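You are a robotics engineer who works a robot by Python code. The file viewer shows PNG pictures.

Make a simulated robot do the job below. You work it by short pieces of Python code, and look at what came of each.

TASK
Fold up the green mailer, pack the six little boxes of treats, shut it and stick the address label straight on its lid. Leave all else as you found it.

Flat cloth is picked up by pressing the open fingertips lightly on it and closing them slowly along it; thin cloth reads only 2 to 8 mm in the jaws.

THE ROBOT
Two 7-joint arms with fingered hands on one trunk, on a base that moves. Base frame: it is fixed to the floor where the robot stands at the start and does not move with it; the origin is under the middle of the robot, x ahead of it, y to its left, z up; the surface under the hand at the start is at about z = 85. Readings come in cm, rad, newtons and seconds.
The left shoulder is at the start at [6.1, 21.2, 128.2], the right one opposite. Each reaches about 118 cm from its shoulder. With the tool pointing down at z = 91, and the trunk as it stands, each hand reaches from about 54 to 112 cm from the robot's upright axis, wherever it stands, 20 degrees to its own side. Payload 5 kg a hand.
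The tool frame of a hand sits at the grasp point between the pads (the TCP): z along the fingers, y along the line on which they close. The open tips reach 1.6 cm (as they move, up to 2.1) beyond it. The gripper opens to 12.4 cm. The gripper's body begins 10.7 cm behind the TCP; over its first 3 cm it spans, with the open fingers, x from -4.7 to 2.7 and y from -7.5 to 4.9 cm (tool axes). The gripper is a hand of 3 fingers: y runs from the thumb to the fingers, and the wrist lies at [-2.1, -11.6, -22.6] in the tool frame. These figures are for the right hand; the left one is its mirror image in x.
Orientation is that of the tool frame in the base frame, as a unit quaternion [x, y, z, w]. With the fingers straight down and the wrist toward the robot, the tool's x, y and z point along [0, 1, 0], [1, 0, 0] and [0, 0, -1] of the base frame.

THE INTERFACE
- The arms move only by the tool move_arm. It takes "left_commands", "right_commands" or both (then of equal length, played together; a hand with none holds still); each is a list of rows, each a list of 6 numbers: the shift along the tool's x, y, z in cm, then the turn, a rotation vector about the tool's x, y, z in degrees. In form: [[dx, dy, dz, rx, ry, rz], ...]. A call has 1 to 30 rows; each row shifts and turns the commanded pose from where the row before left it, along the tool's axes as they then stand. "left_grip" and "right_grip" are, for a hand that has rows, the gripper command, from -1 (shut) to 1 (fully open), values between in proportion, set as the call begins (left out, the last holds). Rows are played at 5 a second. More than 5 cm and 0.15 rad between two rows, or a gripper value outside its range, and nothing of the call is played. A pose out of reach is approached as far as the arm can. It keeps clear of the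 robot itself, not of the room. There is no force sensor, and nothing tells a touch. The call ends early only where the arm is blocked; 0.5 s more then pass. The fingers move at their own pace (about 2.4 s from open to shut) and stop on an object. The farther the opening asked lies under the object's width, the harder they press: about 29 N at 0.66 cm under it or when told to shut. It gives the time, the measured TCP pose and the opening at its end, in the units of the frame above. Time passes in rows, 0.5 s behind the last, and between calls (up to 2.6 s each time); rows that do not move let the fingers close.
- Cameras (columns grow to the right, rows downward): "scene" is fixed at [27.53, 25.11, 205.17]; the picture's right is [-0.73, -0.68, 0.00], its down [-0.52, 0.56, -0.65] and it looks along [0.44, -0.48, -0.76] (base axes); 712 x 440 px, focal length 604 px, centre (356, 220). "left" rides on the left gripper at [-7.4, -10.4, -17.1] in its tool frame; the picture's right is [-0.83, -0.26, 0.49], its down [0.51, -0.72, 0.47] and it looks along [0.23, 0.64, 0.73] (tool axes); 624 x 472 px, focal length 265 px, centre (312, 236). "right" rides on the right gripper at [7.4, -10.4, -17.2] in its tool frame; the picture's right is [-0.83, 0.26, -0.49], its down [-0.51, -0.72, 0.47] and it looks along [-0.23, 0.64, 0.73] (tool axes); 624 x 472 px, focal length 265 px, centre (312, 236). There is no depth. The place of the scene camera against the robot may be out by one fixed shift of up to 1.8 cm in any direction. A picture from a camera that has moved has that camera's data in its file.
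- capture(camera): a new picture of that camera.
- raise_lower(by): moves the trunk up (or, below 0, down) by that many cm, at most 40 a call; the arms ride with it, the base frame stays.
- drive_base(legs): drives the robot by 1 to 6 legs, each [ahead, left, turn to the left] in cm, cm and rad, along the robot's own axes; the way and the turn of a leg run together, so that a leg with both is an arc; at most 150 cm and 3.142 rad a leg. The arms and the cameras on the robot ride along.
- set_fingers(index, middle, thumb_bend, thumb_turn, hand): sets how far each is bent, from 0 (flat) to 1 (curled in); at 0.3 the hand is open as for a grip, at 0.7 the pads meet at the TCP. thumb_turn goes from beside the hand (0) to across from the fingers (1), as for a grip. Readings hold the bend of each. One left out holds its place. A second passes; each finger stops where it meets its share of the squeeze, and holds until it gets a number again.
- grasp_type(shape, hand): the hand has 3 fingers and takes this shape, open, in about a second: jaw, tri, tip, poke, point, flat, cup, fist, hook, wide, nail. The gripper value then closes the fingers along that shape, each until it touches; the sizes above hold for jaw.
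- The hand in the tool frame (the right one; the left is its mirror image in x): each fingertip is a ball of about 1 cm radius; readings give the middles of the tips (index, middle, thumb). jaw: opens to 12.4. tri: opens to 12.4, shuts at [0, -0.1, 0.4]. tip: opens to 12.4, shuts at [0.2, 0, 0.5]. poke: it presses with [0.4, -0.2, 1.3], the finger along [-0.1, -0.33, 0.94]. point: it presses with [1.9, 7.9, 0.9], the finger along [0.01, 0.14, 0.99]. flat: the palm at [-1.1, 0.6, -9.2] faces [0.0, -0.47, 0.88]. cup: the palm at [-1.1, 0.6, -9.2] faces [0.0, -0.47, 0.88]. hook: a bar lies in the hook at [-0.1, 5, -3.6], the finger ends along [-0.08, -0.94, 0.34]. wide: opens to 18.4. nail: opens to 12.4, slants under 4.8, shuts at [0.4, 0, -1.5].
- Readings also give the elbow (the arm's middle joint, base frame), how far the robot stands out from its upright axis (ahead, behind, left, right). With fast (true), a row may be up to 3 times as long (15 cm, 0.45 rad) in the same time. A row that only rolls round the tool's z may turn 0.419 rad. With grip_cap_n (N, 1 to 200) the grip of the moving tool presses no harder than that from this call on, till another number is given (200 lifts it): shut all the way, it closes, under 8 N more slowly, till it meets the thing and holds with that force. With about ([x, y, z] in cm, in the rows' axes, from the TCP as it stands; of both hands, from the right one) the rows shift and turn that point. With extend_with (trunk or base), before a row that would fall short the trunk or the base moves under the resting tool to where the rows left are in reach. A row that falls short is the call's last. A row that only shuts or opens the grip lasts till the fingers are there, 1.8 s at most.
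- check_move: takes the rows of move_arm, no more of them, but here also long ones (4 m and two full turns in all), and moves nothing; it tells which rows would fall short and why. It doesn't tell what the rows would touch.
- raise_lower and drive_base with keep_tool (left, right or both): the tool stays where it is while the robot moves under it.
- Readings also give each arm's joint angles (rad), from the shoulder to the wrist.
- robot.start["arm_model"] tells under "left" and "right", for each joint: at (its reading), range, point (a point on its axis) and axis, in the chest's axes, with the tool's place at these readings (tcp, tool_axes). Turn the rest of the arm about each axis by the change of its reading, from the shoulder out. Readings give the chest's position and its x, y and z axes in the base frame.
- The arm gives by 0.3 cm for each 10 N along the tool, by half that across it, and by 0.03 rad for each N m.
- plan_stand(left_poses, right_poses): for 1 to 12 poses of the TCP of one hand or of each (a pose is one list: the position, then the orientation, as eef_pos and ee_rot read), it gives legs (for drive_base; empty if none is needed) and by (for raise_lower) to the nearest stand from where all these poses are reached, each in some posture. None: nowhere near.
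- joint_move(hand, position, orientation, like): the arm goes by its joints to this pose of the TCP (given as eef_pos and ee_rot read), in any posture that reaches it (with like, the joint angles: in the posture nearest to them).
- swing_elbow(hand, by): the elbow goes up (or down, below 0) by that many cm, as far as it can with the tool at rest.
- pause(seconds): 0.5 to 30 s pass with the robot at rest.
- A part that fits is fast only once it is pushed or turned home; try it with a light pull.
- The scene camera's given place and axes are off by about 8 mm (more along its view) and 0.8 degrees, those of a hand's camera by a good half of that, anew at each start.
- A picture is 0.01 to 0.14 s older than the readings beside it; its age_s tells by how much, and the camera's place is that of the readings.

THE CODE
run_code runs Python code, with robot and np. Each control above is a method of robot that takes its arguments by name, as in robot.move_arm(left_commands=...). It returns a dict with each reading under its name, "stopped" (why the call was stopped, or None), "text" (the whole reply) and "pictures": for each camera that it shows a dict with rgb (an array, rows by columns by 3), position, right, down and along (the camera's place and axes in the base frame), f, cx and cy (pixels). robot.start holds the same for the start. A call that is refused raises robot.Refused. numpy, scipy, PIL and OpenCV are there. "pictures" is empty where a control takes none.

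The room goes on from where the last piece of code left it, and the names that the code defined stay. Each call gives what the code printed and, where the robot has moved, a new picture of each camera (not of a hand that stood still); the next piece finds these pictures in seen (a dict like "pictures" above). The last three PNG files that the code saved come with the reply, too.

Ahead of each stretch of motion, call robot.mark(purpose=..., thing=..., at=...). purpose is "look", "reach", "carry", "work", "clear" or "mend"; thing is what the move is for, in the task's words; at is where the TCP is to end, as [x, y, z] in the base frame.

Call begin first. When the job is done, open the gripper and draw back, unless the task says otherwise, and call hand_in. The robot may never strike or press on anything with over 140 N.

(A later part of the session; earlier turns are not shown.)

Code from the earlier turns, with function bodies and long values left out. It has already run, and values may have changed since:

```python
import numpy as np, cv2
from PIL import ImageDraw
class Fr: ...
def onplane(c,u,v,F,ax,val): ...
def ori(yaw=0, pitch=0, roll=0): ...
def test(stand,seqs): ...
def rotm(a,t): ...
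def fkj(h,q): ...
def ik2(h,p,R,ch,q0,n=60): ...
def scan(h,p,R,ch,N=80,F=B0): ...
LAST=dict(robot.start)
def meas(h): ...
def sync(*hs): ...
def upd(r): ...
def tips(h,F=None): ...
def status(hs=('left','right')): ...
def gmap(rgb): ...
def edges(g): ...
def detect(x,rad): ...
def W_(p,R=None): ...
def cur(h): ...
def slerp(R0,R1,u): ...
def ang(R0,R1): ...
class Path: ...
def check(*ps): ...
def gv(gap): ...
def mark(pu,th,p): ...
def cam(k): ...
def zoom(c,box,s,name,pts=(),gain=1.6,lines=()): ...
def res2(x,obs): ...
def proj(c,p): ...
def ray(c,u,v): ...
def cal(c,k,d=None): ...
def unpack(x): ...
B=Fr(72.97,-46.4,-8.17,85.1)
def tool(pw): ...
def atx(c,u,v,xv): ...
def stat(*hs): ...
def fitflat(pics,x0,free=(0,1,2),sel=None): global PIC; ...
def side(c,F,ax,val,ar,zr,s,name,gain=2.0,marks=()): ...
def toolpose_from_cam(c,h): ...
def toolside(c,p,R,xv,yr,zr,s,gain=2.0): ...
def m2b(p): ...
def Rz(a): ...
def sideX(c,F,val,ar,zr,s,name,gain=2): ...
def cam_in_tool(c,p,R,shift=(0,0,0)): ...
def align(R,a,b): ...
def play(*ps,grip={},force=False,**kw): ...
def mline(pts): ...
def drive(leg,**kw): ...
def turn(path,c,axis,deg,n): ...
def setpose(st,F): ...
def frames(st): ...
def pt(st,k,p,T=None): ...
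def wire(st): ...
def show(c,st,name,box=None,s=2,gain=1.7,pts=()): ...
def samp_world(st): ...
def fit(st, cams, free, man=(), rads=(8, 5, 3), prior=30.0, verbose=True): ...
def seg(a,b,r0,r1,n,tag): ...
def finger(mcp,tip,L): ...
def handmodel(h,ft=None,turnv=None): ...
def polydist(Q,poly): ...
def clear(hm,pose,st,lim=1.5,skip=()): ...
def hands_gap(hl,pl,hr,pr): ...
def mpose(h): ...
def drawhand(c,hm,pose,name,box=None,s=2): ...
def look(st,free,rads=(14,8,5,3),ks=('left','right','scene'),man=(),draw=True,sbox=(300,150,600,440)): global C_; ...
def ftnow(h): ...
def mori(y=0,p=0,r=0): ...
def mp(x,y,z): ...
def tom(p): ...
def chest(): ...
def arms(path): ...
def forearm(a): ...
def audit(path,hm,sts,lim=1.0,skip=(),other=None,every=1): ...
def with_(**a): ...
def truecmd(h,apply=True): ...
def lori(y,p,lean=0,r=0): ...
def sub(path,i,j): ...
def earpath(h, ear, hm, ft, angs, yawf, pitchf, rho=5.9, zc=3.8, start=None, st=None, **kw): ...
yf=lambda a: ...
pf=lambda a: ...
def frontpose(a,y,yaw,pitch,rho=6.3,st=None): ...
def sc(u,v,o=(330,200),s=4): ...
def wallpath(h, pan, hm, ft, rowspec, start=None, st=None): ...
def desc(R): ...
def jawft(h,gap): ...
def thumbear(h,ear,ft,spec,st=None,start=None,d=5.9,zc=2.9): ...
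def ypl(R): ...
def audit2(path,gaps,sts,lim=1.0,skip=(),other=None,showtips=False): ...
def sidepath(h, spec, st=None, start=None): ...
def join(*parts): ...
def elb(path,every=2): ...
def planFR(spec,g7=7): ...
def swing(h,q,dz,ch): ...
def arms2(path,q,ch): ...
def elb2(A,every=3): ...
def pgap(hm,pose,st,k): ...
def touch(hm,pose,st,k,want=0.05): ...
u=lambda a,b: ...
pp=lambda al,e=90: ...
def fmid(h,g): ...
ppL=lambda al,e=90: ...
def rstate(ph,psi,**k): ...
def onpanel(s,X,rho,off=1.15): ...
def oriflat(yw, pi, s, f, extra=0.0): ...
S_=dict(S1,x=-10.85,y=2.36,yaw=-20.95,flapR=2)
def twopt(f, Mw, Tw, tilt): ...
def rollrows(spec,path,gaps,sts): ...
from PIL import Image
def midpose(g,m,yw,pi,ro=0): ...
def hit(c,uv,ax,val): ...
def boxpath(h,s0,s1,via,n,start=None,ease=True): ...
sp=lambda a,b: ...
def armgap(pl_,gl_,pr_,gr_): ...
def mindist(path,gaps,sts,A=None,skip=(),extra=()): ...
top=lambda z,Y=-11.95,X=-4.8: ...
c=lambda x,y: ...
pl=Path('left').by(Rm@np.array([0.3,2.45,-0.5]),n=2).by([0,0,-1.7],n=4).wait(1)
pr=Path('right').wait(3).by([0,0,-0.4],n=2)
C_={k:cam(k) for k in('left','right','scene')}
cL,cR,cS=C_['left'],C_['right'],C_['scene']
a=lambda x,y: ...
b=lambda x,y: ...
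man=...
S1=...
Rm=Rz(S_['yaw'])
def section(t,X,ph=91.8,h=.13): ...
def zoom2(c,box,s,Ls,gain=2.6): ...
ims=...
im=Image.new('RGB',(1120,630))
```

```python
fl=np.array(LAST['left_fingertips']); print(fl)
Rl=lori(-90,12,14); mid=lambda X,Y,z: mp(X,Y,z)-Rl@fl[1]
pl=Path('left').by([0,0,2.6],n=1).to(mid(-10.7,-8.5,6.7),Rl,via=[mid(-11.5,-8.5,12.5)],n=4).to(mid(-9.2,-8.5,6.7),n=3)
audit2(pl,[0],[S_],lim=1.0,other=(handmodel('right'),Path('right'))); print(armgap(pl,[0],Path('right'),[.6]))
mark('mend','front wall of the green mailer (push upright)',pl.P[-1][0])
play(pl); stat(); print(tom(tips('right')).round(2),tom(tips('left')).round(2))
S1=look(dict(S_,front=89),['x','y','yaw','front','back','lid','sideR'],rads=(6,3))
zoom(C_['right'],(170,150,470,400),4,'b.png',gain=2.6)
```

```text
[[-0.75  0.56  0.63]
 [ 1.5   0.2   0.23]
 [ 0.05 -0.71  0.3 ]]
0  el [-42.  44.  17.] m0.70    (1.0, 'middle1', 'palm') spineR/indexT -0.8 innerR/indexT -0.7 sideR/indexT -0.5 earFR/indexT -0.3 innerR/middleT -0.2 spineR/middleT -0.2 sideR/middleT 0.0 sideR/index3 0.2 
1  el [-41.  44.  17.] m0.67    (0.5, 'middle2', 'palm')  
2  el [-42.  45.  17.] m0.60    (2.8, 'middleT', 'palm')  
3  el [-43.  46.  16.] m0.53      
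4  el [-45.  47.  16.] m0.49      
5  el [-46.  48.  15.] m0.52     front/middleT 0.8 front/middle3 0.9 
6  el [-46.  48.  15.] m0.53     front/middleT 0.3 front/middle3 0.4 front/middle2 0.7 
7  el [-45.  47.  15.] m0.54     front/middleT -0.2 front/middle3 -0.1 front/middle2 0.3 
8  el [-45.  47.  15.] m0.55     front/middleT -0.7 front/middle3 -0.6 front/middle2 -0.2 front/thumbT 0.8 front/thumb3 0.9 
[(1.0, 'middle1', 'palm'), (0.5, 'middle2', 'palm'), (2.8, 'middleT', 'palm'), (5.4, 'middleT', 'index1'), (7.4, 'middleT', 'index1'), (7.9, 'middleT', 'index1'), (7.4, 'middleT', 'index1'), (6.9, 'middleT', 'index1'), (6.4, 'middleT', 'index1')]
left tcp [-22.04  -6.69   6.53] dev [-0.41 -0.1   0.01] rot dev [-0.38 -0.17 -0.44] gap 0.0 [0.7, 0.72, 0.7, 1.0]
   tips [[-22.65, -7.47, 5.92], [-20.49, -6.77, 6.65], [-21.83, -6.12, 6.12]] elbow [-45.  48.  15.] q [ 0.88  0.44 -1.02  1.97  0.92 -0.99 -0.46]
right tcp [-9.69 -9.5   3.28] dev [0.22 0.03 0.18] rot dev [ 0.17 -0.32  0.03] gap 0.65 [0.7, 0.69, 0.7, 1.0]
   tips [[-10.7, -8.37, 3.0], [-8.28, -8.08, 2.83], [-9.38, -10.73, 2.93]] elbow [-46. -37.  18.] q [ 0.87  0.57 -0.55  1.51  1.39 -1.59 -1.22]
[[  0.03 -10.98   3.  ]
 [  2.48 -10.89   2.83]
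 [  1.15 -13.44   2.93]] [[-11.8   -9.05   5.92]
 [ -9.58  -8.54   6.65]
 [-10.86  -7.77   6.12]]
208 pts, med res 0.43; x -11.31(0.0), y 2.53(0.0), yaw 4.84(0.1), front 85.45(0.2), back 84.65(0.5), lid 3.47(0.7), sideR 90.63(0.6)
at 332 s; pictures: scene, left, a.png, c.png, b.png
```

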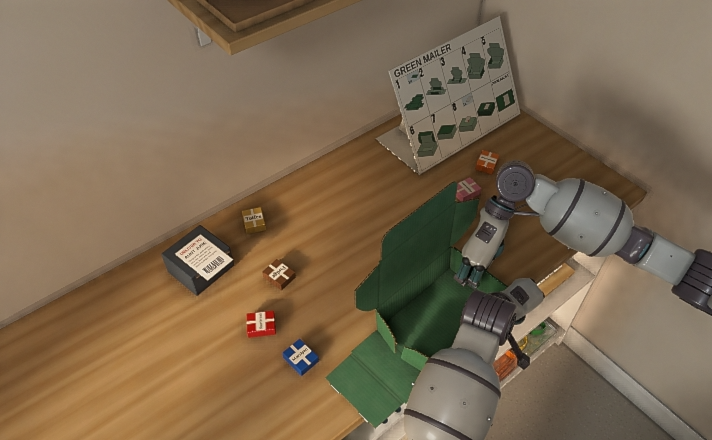

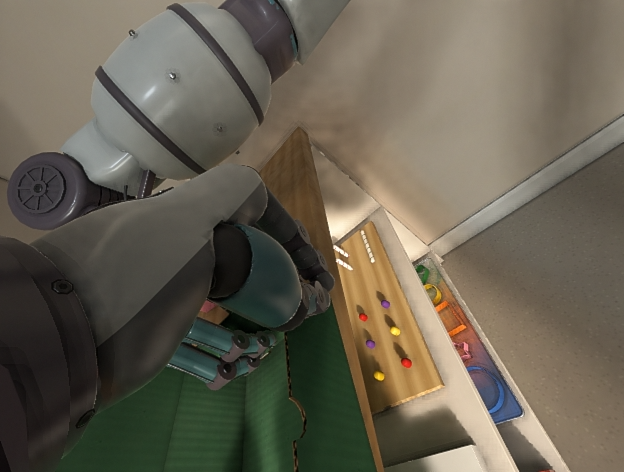

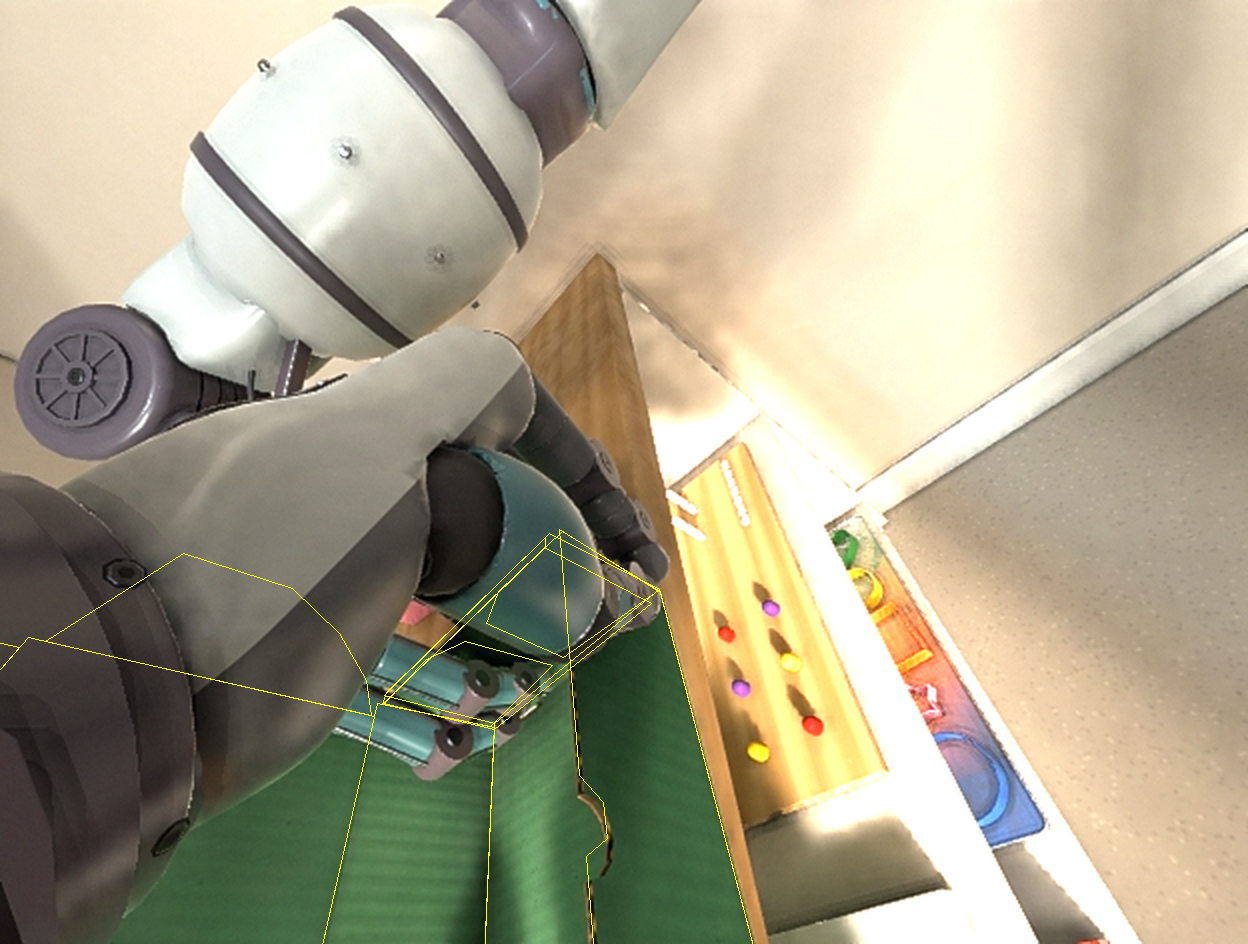

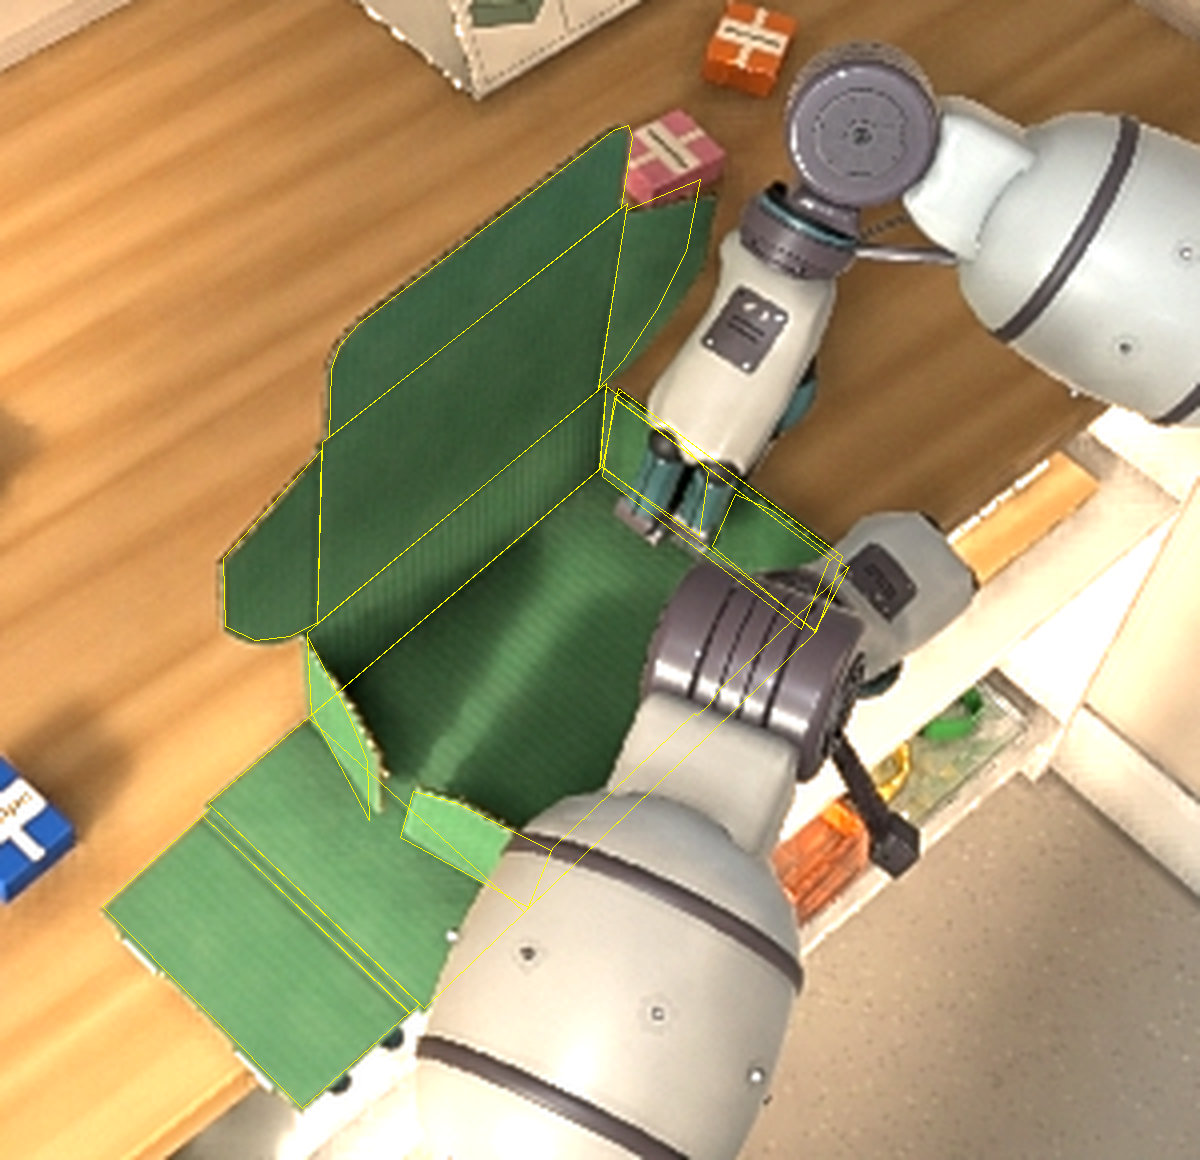

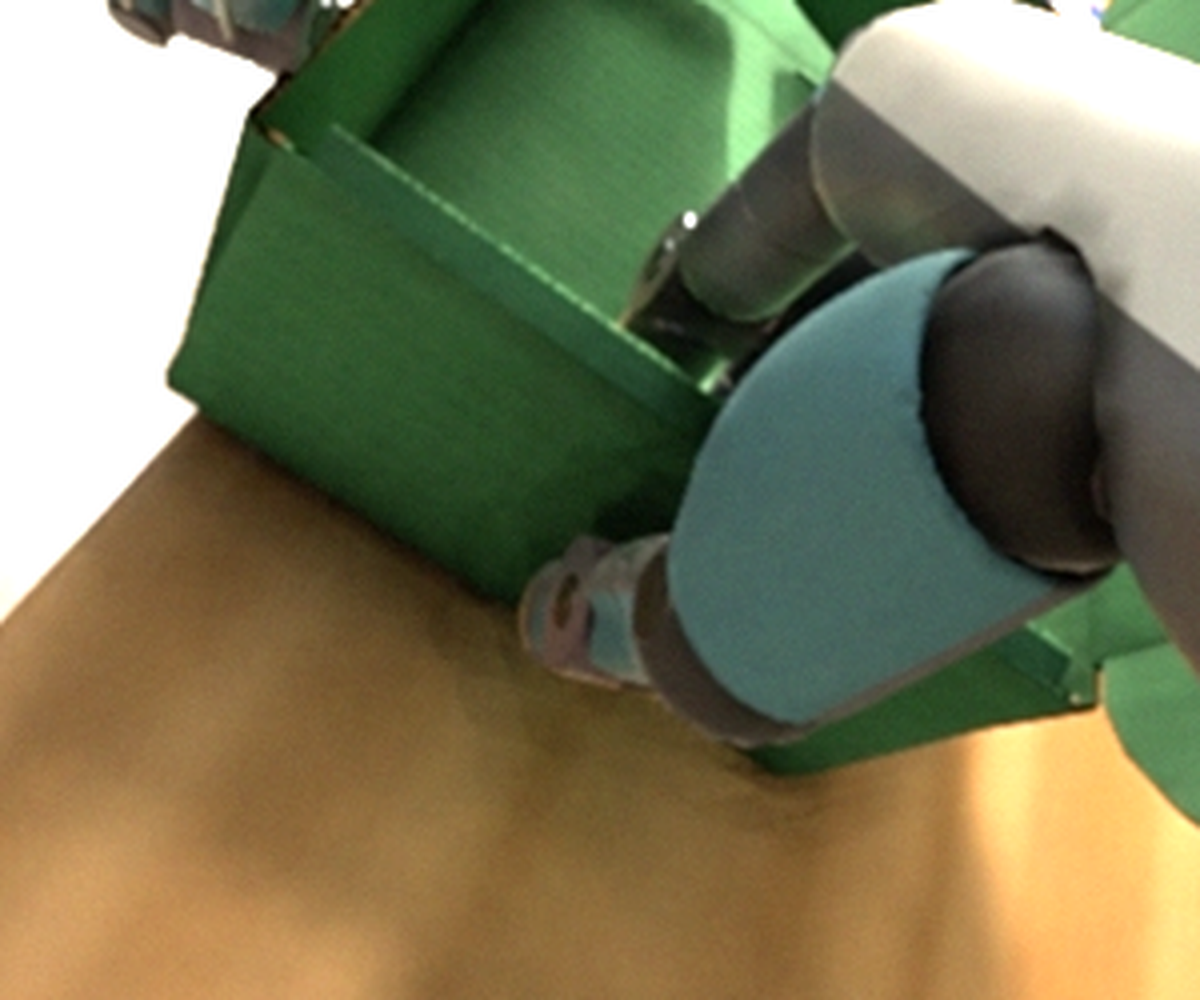

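```python
S_.update(S1); S_.update(spineR=62,innerR=118,flapR=0); Rm=Rz(S_['yaw'])
fw=np.array([[-.9,10.2,-2],[1.6,10.4,-2],[0,-10.2,-2.]]); hw=handmodel('left',fw,1.0)
p,R=cur('left')
for al,yw in ((20,0),(30,0),(38,0)):
    Rw=mori(yw,0,-(90-al)); c=np.array([0.3,0,-2.]); tw=lambda Y,z,X=0: mp(X,Y,z)-Rw@c
    pl=Path('left').by(Rm@np.array([-1.5,0,2.]),n=1).to(tw(17,4.4+6.7*np.tan(np.radians(al))),Rw,via=[mp(-13,2,14),mp(-6,18,13)],n=14).to(tw(10.3,4.4),n=3)
    A=arms(pl); print(al,[a[2][4:].round(1).tolist() for a in A[::3]],A[-1][2].round(2)); elb2(A,3)
    print('  ',clear(hw,pl.P[-1],S_,1.5),tom(fw@Rw.T+pl.P[-1][0]).round(1).tolist(),A[-1][1].round(0))
    print('  ',clear(hw,pl.P[-1],dict(S_,back=90,front=90,lid=10),1.5))
```

```text
20 [[0.9, -1.0, -0.4], [1.0, -1.0, -0.3], [1.1, -0.8, -0.1], [1.3, -0.7, 0.1], [1.4, -0.6, 0.3], [1.3, -0.5, 0.6], [1.2, -0.5, 0.7]] [ 0.35  0.49 -0.43  1.81  1.16 -0.51  0.66]
0:(-45,47,15) 3:(-49,51,15) 6:(-55,56,14) 9:(-61,60,14) 12:(-65,60,13) 15:(-67,56,10) 18:(-65,51,7)
   min elbow Y 47.4 min margin 0.42 err 0.0001
   earFL/thumb2 -1.0 earFL/thumb3 -1.0 front/thumb2 -1.0 front/thumb3 -1.0 earFL/thumb1 -0.6 back/index2 -0.3 earBL/index2 -0.3 back/index3 0.3 [[10.2, 9.9, 5.5], [10.4, 10.7, 3.2], [-10.2, 10.2, 4.7]] [-25.  32.  10.]
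   earFL/thumb2 -0.7 earFL/thumb3 -0.6 front/thumb2 -0.6 front/thumb3 -0.6 earFL/thumb1 -0.5 back/index2 0.3 earBL/index2 0.3 flapL/index1 0.6
30 [[0.9, -1.0, -0.4], [0.9, -1.0, -0.2], [1.0, -0.9, -0.0], [1.1, -0.8, 0.2], [1.1, -0.7, 0.5], [1.0, -0.7, 0.8], [0.9, -0.7, 0.8]] [ 0.35  0.44 -0.38  1.87  0.89 -0.69  0.77]
0:(-45,47,15) 3:(-49,51,15) 6:(-55,56,14) 9:(-61,59,14) 12:(-65,59,13) 15:(-66,54,9) 18:(-65,49,7)
   min elbow Y 47.4 min margin 0.39 err 0.0001
   earFL/thumb2 -1.1 front/thumb2 -1.1 front/thumb3 -1.1 earFL/thumb1 -1.0 earFL/thumb3 -1.0 back/index2 -0.5 earBL/index2 -0.5 flapL/index1 -0.3 [[10.2, 9.7, 5.4], [10.4, 11.0, 3.3], [-10.2, 10.1, 4.7]] [-25.  30.  13.]
   earFL/thumb2 -0.9 earFL/thumb1 -0.8 earFL/thumb3 -0.6 front/thumb2 -0.6 front/thumb3 -0.6 flapL/index1 -0.3 flapL/index2 -0.1 back/index1 0.1
38 [[0.9, -1.0, -0.4], [0.9, -1.0, -0.2], [0.9, -0.9, 0.0], [1.0, -0.9, 0.3], [1.0, -0.9, 0.6], [0.9, -0.9, 0.8], [0.7, -0.8, 0.8]] [ 0.37  0.42 -0.38  1.91  0.73 -0.83  0.83]
0:(-45,47,15) 3:(-49,51,14) 6:(-54,55,14) 9:(-60,58,13) 12:(-64,58,12) 15:(-64,54,9) 18:(-64,48,6)
   min elbow Y 47.4 min margin 0.36 err 0.0001
   earFL/thumb1 -1.4 earFL/thumb2 -1.2 front/thumb2 -1.1 front/thumb3 -1.1 earFL/thumb3 -0.9 flapL/index1 -0.9 flapL/index2 -0.9 back/index2 -0.6 [[10.2, 9.6, 5.3], [10.4, 11.1, 3.4], [-10.2, 10.1, 4.6]] [-25.  29.  16.]
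   earFL/thumb1 -1.2 earFL/thumb2 -1.2 flapL/index1 -0.7 front/thumb2 -0.6 front/thumb3 -0.6 earFL/thumb3 -0.5 flapL/index2 -0.5 back/index1 -0.2
at 332 s; pictures: none, as the robot has not moved
```

```python
al=20; Rw=mori(0,0,-(90-al)); tw=lambda Y,z,X=0: mp(X,Y,z)-Rw@np.array([0.3,0,-2.])
pl=Path('left').by(Rm@np.array([-1.6,0,1.5]),n=1).to(tw(20,7.6),Rw,via=[mp(-14,0,15),mp(-8,19,16)],n=14)
gl=[0,0]+list(np.minimum(12.4,.8*np.arange(1,15))); d=mindist(pl,gl,[S_]); print(d.round(1)); print(np.linalg.norm(np.array(pl.rows())[:,3:],axis=1).max())
d2=mindist(pl,[0,1,2,3,4,5,6,7,8,9,10,11,12.4],[S_]); print(d2.round(1))
if min(d[2:].min(),d2[2:].min())>0.8:
    mark('mend','front and back walls of the green mailer (hold both upright)',pl.P[-1][0])
    play(pl,grip={'left':1}); upd(robot.grasp_type(shape='wide',hand='left')); stat(); print(LAST['left_fingertips'],tom(tips('left')).round(2))
    S1=look(S_,['x','y','yaw','front','back','lid'],rads=(6,3))
```

```text
[-0.4  1.2  1.8  2.6  3.3  3.9  4.4  4.5  4.4  4.1  3.8  3.9  3.7  2.
  2.1  2.6]
8.01392566968789
[-0.4  1.2  1.9  2.7  3.5  4.2  4.6  4.7  4.7  4.5  4.5  4.8  3.5  1.9
  2.4  2.5]
left tcp [-12.82  20.34   7.  ] dev [ 0.01 -0.14 -0.2 ] rot dev [-0.29 -0.15  0.05] gap 18.22 [0.15, 0.18, 0.0, 1.0]
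   tips [[-3.03, 22.69, 8.5], [-3.3, 23.19, 6.07], [-23.24, 21.2, 7.48]] elbow [-67.  58.  12.] q [ 0.32  0.67 -0.35  1.85  1.44 -0.51  0.54]
right tcp [-9.81 -9.67  3.3 ] dev [ 0.1  -0.14  0.2 ] rot dev [ 0.13 -0.1   0.03] gap 0.65 [0.7, 0.69, 0.7, 1.0]
   tips [[-10.82, -8.54, 3.02], [-8.4, -8.24, 2.85], [-9.5, -10.9, 2.95]] elbow [-47. -36.  18.] q [ 0.87  0.57 -0.55  1.51  1.39 -1.6  -1.22]
[[-0.89, 9.96, -1.91], [1.58, 9.73, -1.58], [0.11, -10.31, -1.81]] [[  9.96  19.39   8.5 ]
 [  9.73  19.91   6.07]
 [-10.31  19.61   7.48]]
255 pts, med res 0.61; x -11.43(0.0), y 2.43(0.0), yaw 5.32(0.1), front 84.39(0.3), back 84.80(0.7), lid 4.12(0.9)
at 336 s; pictures: scene, left, a.png, b.png, c.png
```

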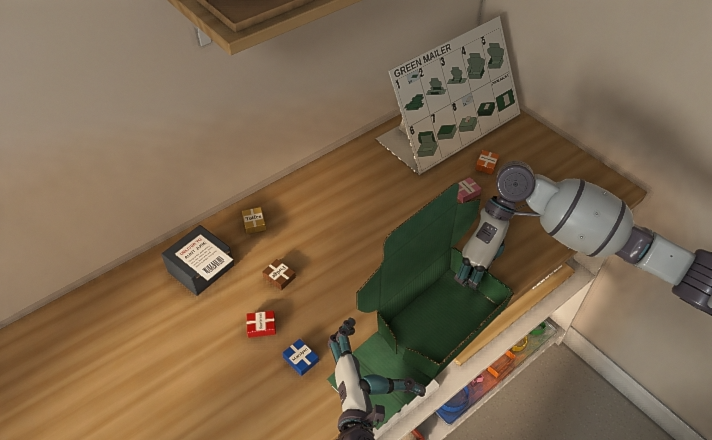

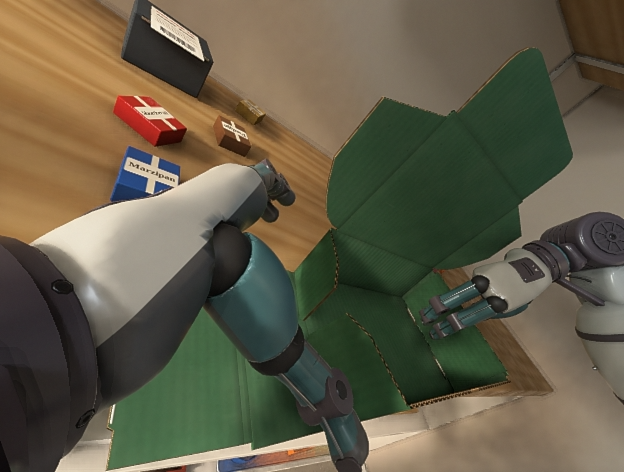

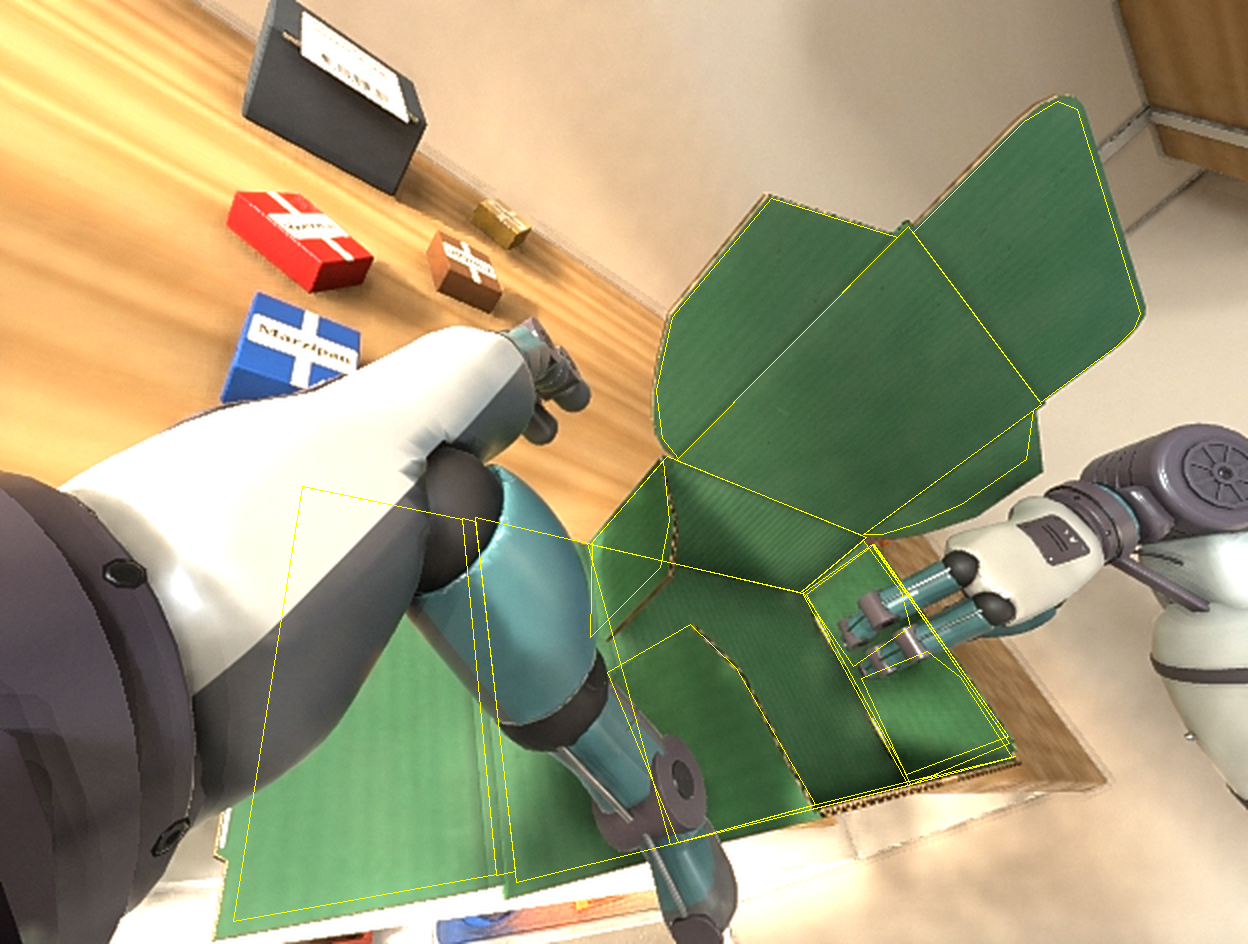

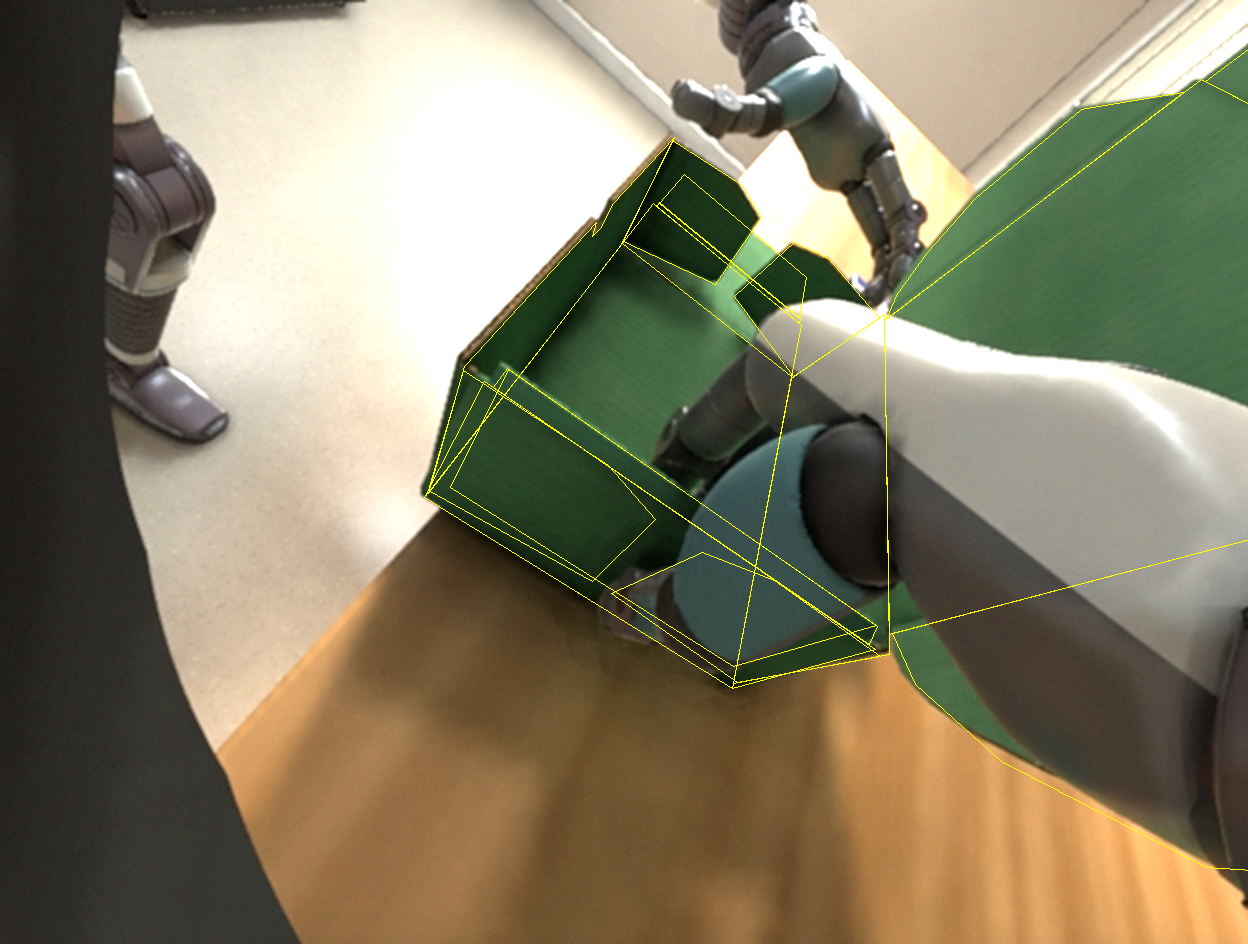

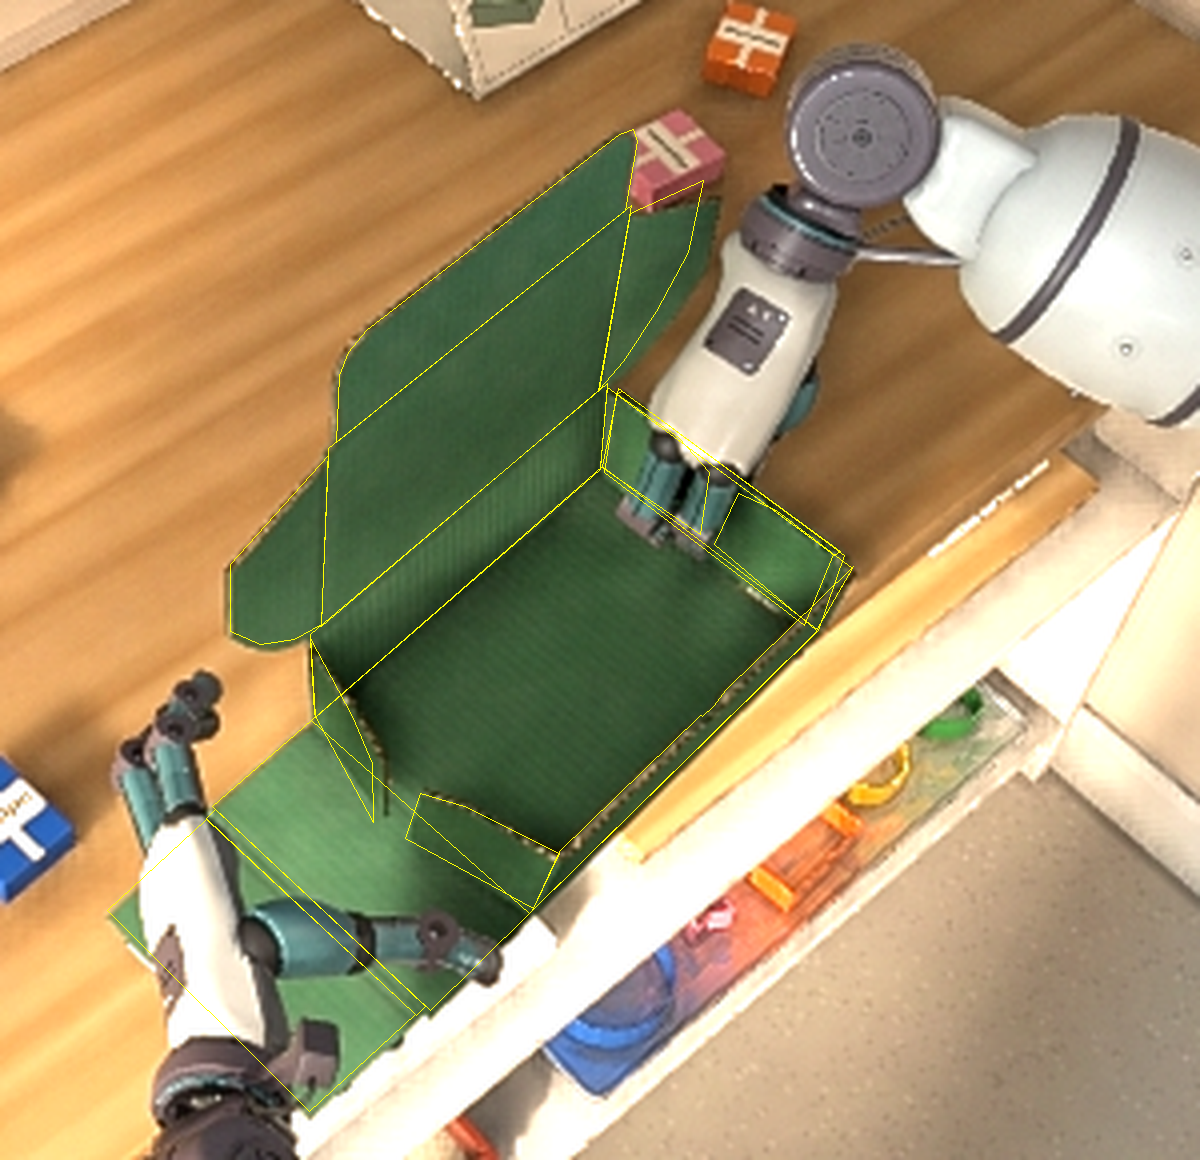

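```python
cL,cR,cS=C_['left'],C_['right'],C_['scene']
man=[(cL,'earBL',(8.4,20.2),(608/2,640/2)),(cL,'earBL',(14.2,20.2),(673/2,575/2)),(cL,'earFL',(-14.2,20.2),(691/2,625/2)),(cR,'earFL',(-14.2,20.2),(760/2,217/2)),(cR,'earBL',(14.2,20.2),(792/2,243/2))]
S1=fit(dict(S1,earBL=76),[cL,cR,cS],['earFL','earBL'],man=man,rads=(0,)); S_.update(S1); Rm=Rz(S_['yaw'])
E=[tom(pt(S_,'earFL',(-15.4,17.3))),tom(pt(S_,'earBL',(15.4,17.3)))]; print(E)
f=jawft('left',5.4); hm=handmodel('left',f,1.0)
Re=Rm@rotm([0,-1,0],np.radians(11.9))@ori(0,0,-82); cc=(f[1]+f[2])/2
te=lambda X,Y,z: mp(X,Y,z)-Re@cc
print(tom(f@Re.T+te(0,12.9,9)).round(2))
pl=Path('left').to(te(0,12.9,9.6),Re,via=[te(-1,19,12.5)],n=7)
audit2(pl,[12.4,11.5,10.5,9.5,8.5,7.5,6.5,5.4],[S_],lim=1.5); audit2(pl,[12.4,12,11.4,10.8,10.2,9.6,9,8.4],[S_],lim=1.0)
print(clear(hm,(te(0,12.9,8.9),Re),S_,1.5)); print(clear(handmodel('left',jawft('left',4),1.0),(te(0,12.9,8.45),Re),dict(S_,front=90,back=90,lid=10),1.5))
```

```text
0 pts, med res 0.82; earFL 73.29(0.6), earBL 75.12(0.6)
[array([-4.28, 13.88,  7.76]), array([ 4.19, 13.73,  7.74])]
[[ 3.26 12.64 11.34]
 [ 3.81 12.94  8.97]
 [-3.81 12.86  9.03]]
0  el [-67.  59.  12.] m0.65      
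1  el [-68.  59.  12.] m0.64      
2  el [-68.  58.  12.] m0.63      
3  el [-68.  58.  11.] m0.62      
4  el [-68.  56.  10.] m0.62      
5  el [-69.  55.   9.] m0.64      
6  el [-69.  52.   8.] m0.67     earBL/middleT 1.3 earFL/thumbT 1.3 
7  el [-69.  50.   6.] m0.70     earFL/thumb3 0.8 earBL/middle3 1.0 earBL/middleT 1.0 earFL/thumbT 1.0 
0  el [-67.  59.  12.] m0.65      
1  el [-68.  59.  12.] m0.64      
2  el [-68.  58.  12.] m0.63      
3  el [-68.  58.  11.] m0.62      
4  el [-68.  56.  10.] m0.62      
5  el [-69.  55.   9.] m0.64      
6  el [-69.  52.   8.] m0.67      
7  el [-69.  50.   6.] m0.70     earFL/thumbT 0.6 earFL/thumb3 0.7 
earFL/thumb3 0.2 earBL/middle3 0.3 earBL/middleT 0.4 earFL/thumbT 0.5 earBL/middle2 0.9 earFL/thumb2 1.1
earBL/middle3 0.1 earBL/middleT 0.2 earFL/thumb3 0.3 earFL/thumbT 0.6 earBL/middle2 0.7 earFL/thumb2 1.3
at 336 s; pictures: none, as the robot has not moved
```

```python
upd(robot.grasp_type(shape='jaw',hand='left'))
pl=Path('left').to(te(0,13.05,9.6),Re,via=[te(-1,19,12.5)],n=7)
pr=Path('right').wait(2).by([0,0,.3],n=1)
mark('mend','left ears of the green mailer (press down to bring front and back walls upright)',pl.P[-1][0])
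play(pl,pr,grip={'left':gv(5.4),'right':gv(1.8)}); stat(); print(tom(tips('left')).round(2),tom(tips('right')).round(2))
S1=look(S_,['x','y','yaw','front','back','lid'],rads=(6,3)); zoom(C_['right'],(200,60,470,300),4,'b.png',gain=2.2)
```

```text
left tcp [-12.71  15.82  10.31] dev [ 0.11  0.12 -0.1 ] rot dev [-0.12 -0.41  0.18] gap 5.3 [0.53, 0.53, 0.53, 1.0]
   tips [[-9.27, 15.57, 11.78], [-8.86, 15.97, 9.49], [-16.26, 15.17, 9.46]] elbow [-69.  49.   6.] q [ 0.26  0.43 -0.23  1.8   1.8  -0.52 -0.02]
right tcp [-9.89 -9.58  3.34] dev [ 0.02 -0.05 -0.06] rot dev [0.11 0.02 0.15] gap 1.86 [0.67, 0.68, 0.65, 1.0]
   tips [[-10.96, -8.06, 3.09], [-8.64, -7.87, 3.03], [-9.71, -10.57, 3.24]] elbow [-46. -37.  18.] q [ 0.87  0.57 -0.55  1.51  1.39 -1.6  -1.22]
[[ 3.36 12.89 11.78]
 [ 3.81 13.25  9.49]
 [-3.63 13.14  9.46]] [[ -0.51 -10.48   3.09]
 [  1.82 -10.52   3.03]
 [  0.51 -13.1    3.24]]
276 pts, med res 0.66; x -11.72(0.0), y 2.70(0.0), yaw 4.84(0.1), front 86.12(0.2), back 84.50(0.8), lid 4.05(1.1)
at 340 s; pictures: scene, right, left, a.png, c.png, b.png
```

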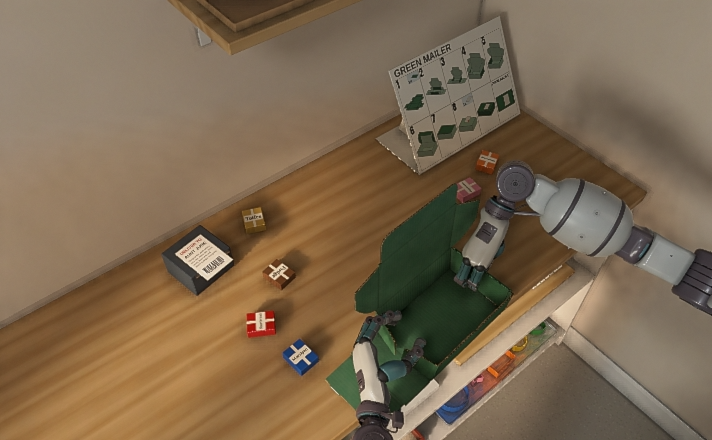

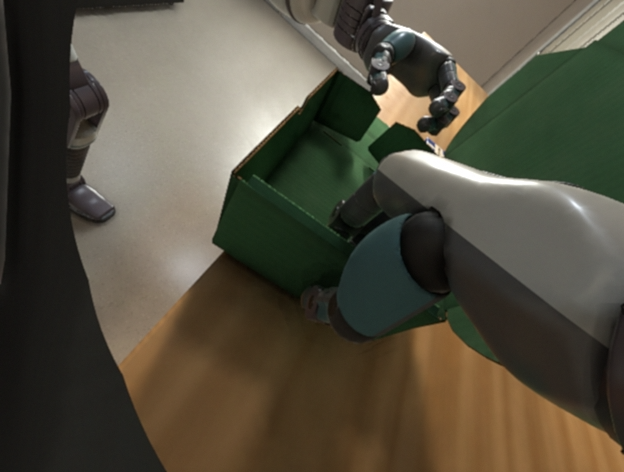

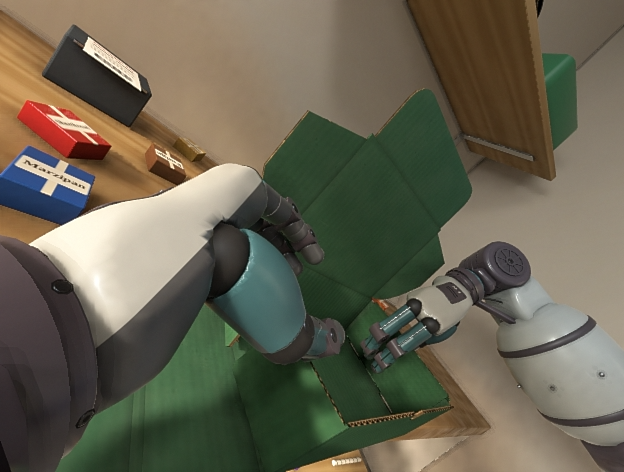

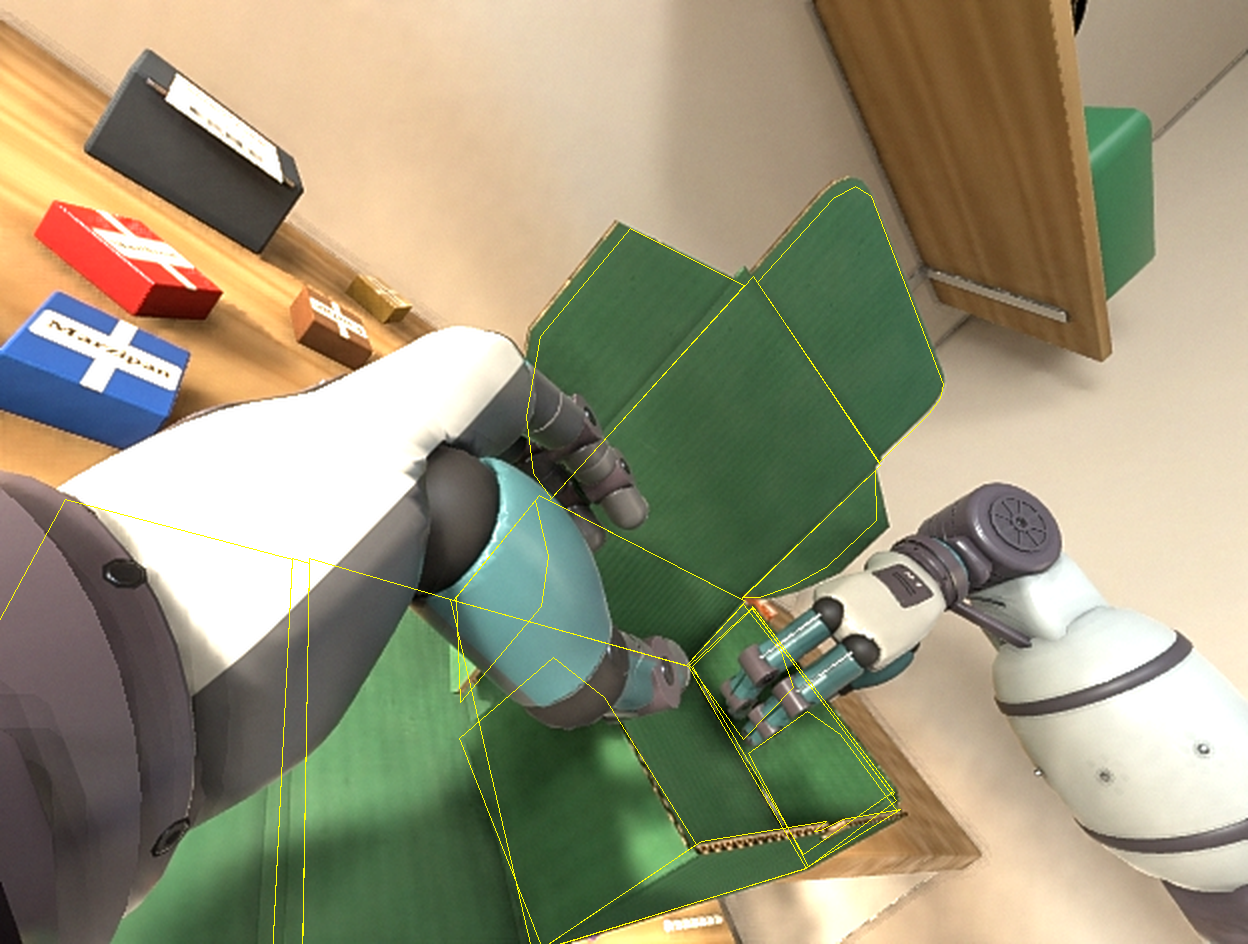

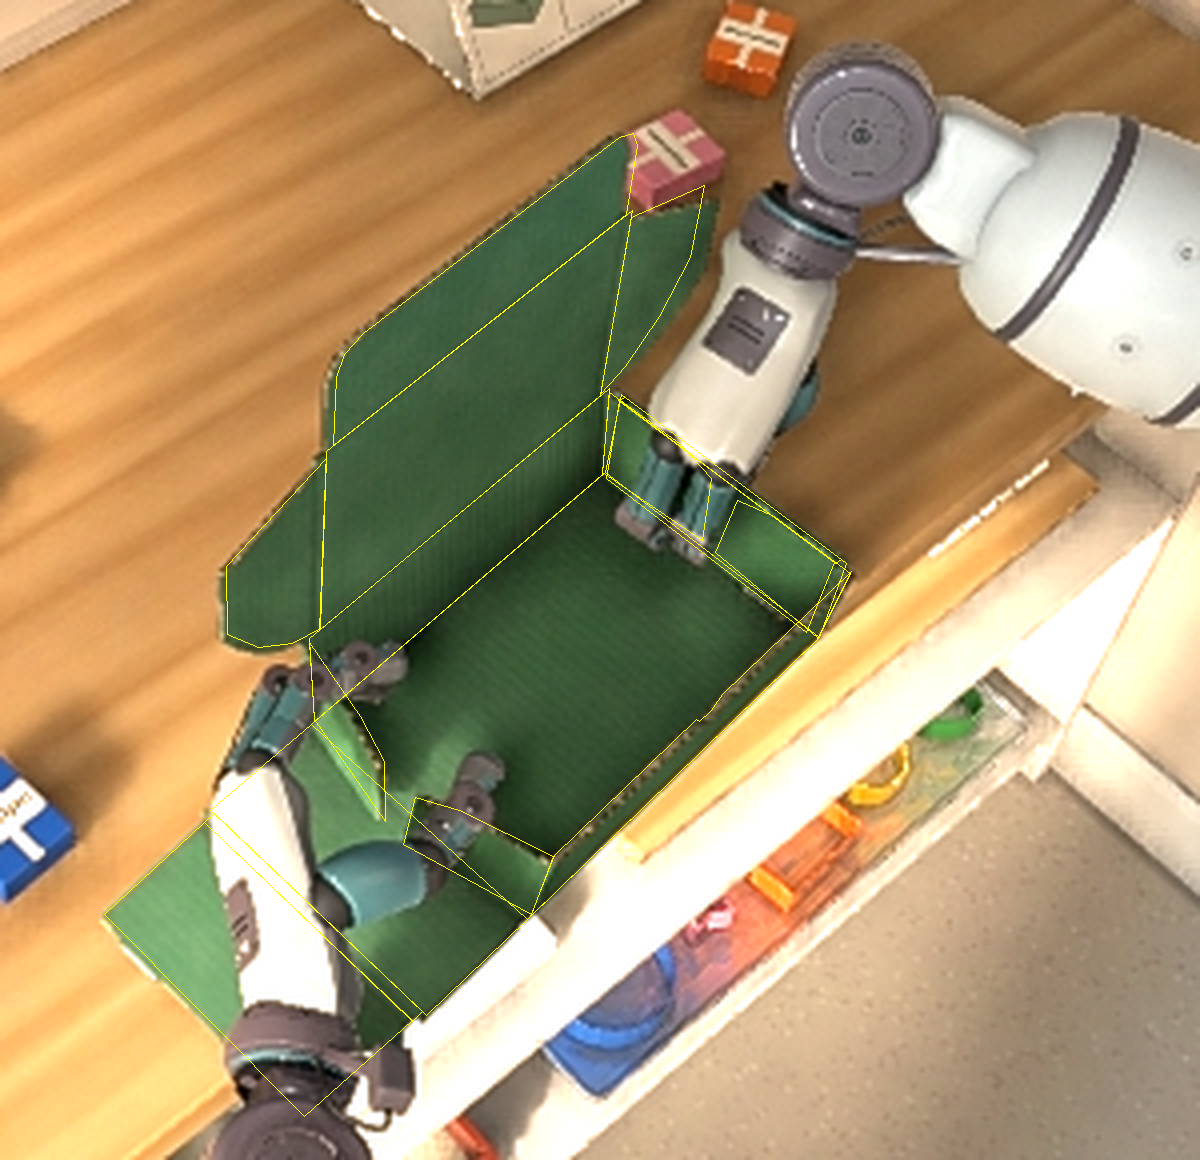

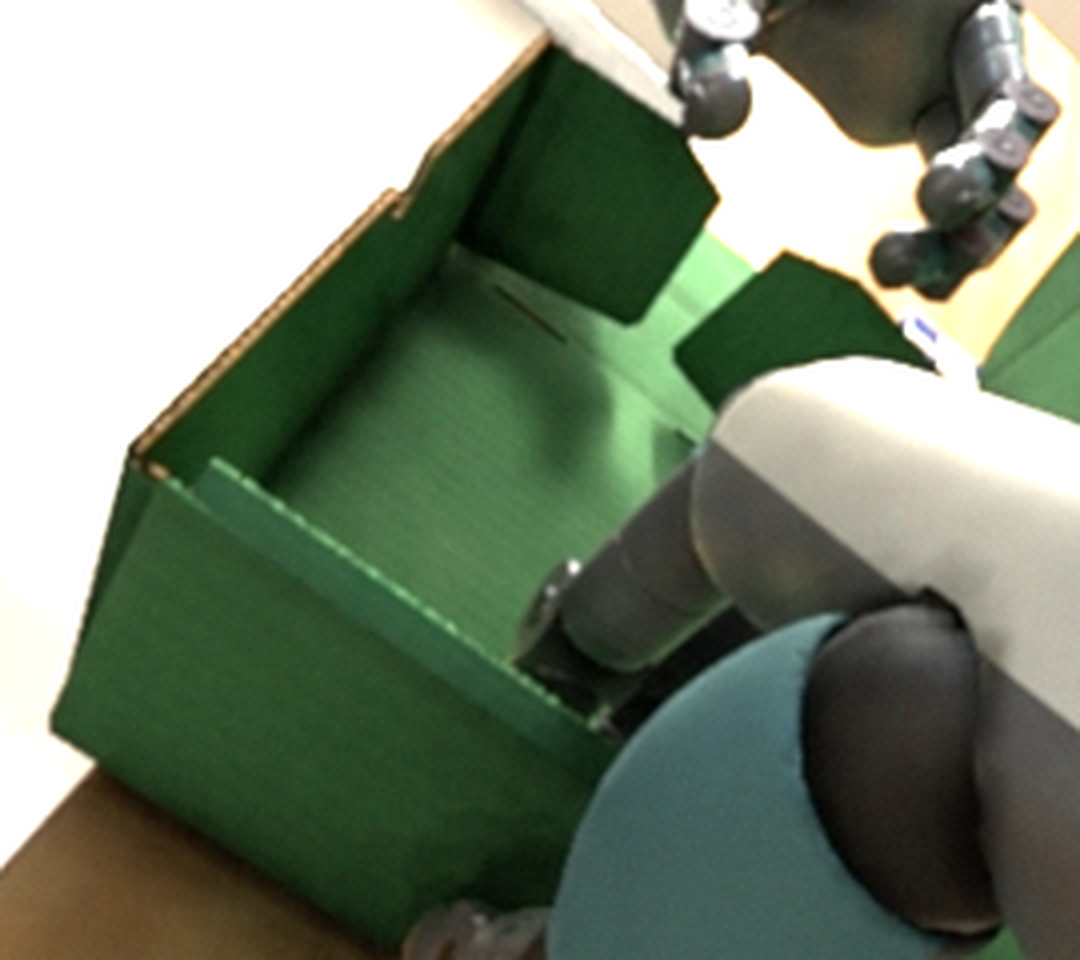

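```python
pl=Path('left').wait(1).by([0,0,-1.35],n=4)
pr=Path('right').wait(1)
play(pl,pr,grip={'right':gv(2.6)}); stat(); print(tom(tips('left')).round(2),tom(tips('right')).round(2))
S1=look(dict(S1,front=89,back=89,lid=6),['x','y','yaw','front','back','lid'],rads=(12,6,3)); zoom(C_['right'],(200,60,470,300),4,'b.png',gain=2.2)
```

```text
left tcp [-12.7   15.81   9.14] dev [0.12 0.1  0.08] rot dev [ 0.04 -0.35  0.26] gap 5.33 [0.53, 0.52, 0.54, 0.99]
   tips [[-9.26, 15.55, 10.61], [-8.66, 15.91, 8.39], [-16.15, 15.16, 8.63]] elbow [-69.  48.   6.] q [ 0.25  0.41 -0.22  1.78  1.82 -0.54 -0.05]
right tcp [-9.93 -9.61  3.32] dev [-0.02 -0.07 -0.08] rot dev [0.11 0.02 0.03] gap 2.54 [0.64, 0.65, 0.63, 1.0]
   tips [[-11.04, -7.77, 2.92], [-8.77, -7.56, 2.97], [-9.7, -10.93, 3.2]] elbow [-46. -36.  18.] q [ 0.87  0.57 -0.55  1.51  1.39 -1.6  -1.22]
[[ 3.38 12.87 10.61]
 [ 4.01 13.16  8.39]
 [-3.52 13.11  8.63]] [[ -0.56 -10.19   2.92]
 [  1.72 -10.2    2.97]
 [  0.48 -13.46   3.2 ]]
336 pts, med res 0.51; x -11.77(0.0), y 2.42(0.0), yaw 4.64(0.1), front 87.84(0.2), back 89.37(0.9), lid -2.74(1.2)
at 342 s; pictures: scene, right, left, a.png, c.png, b.png
```

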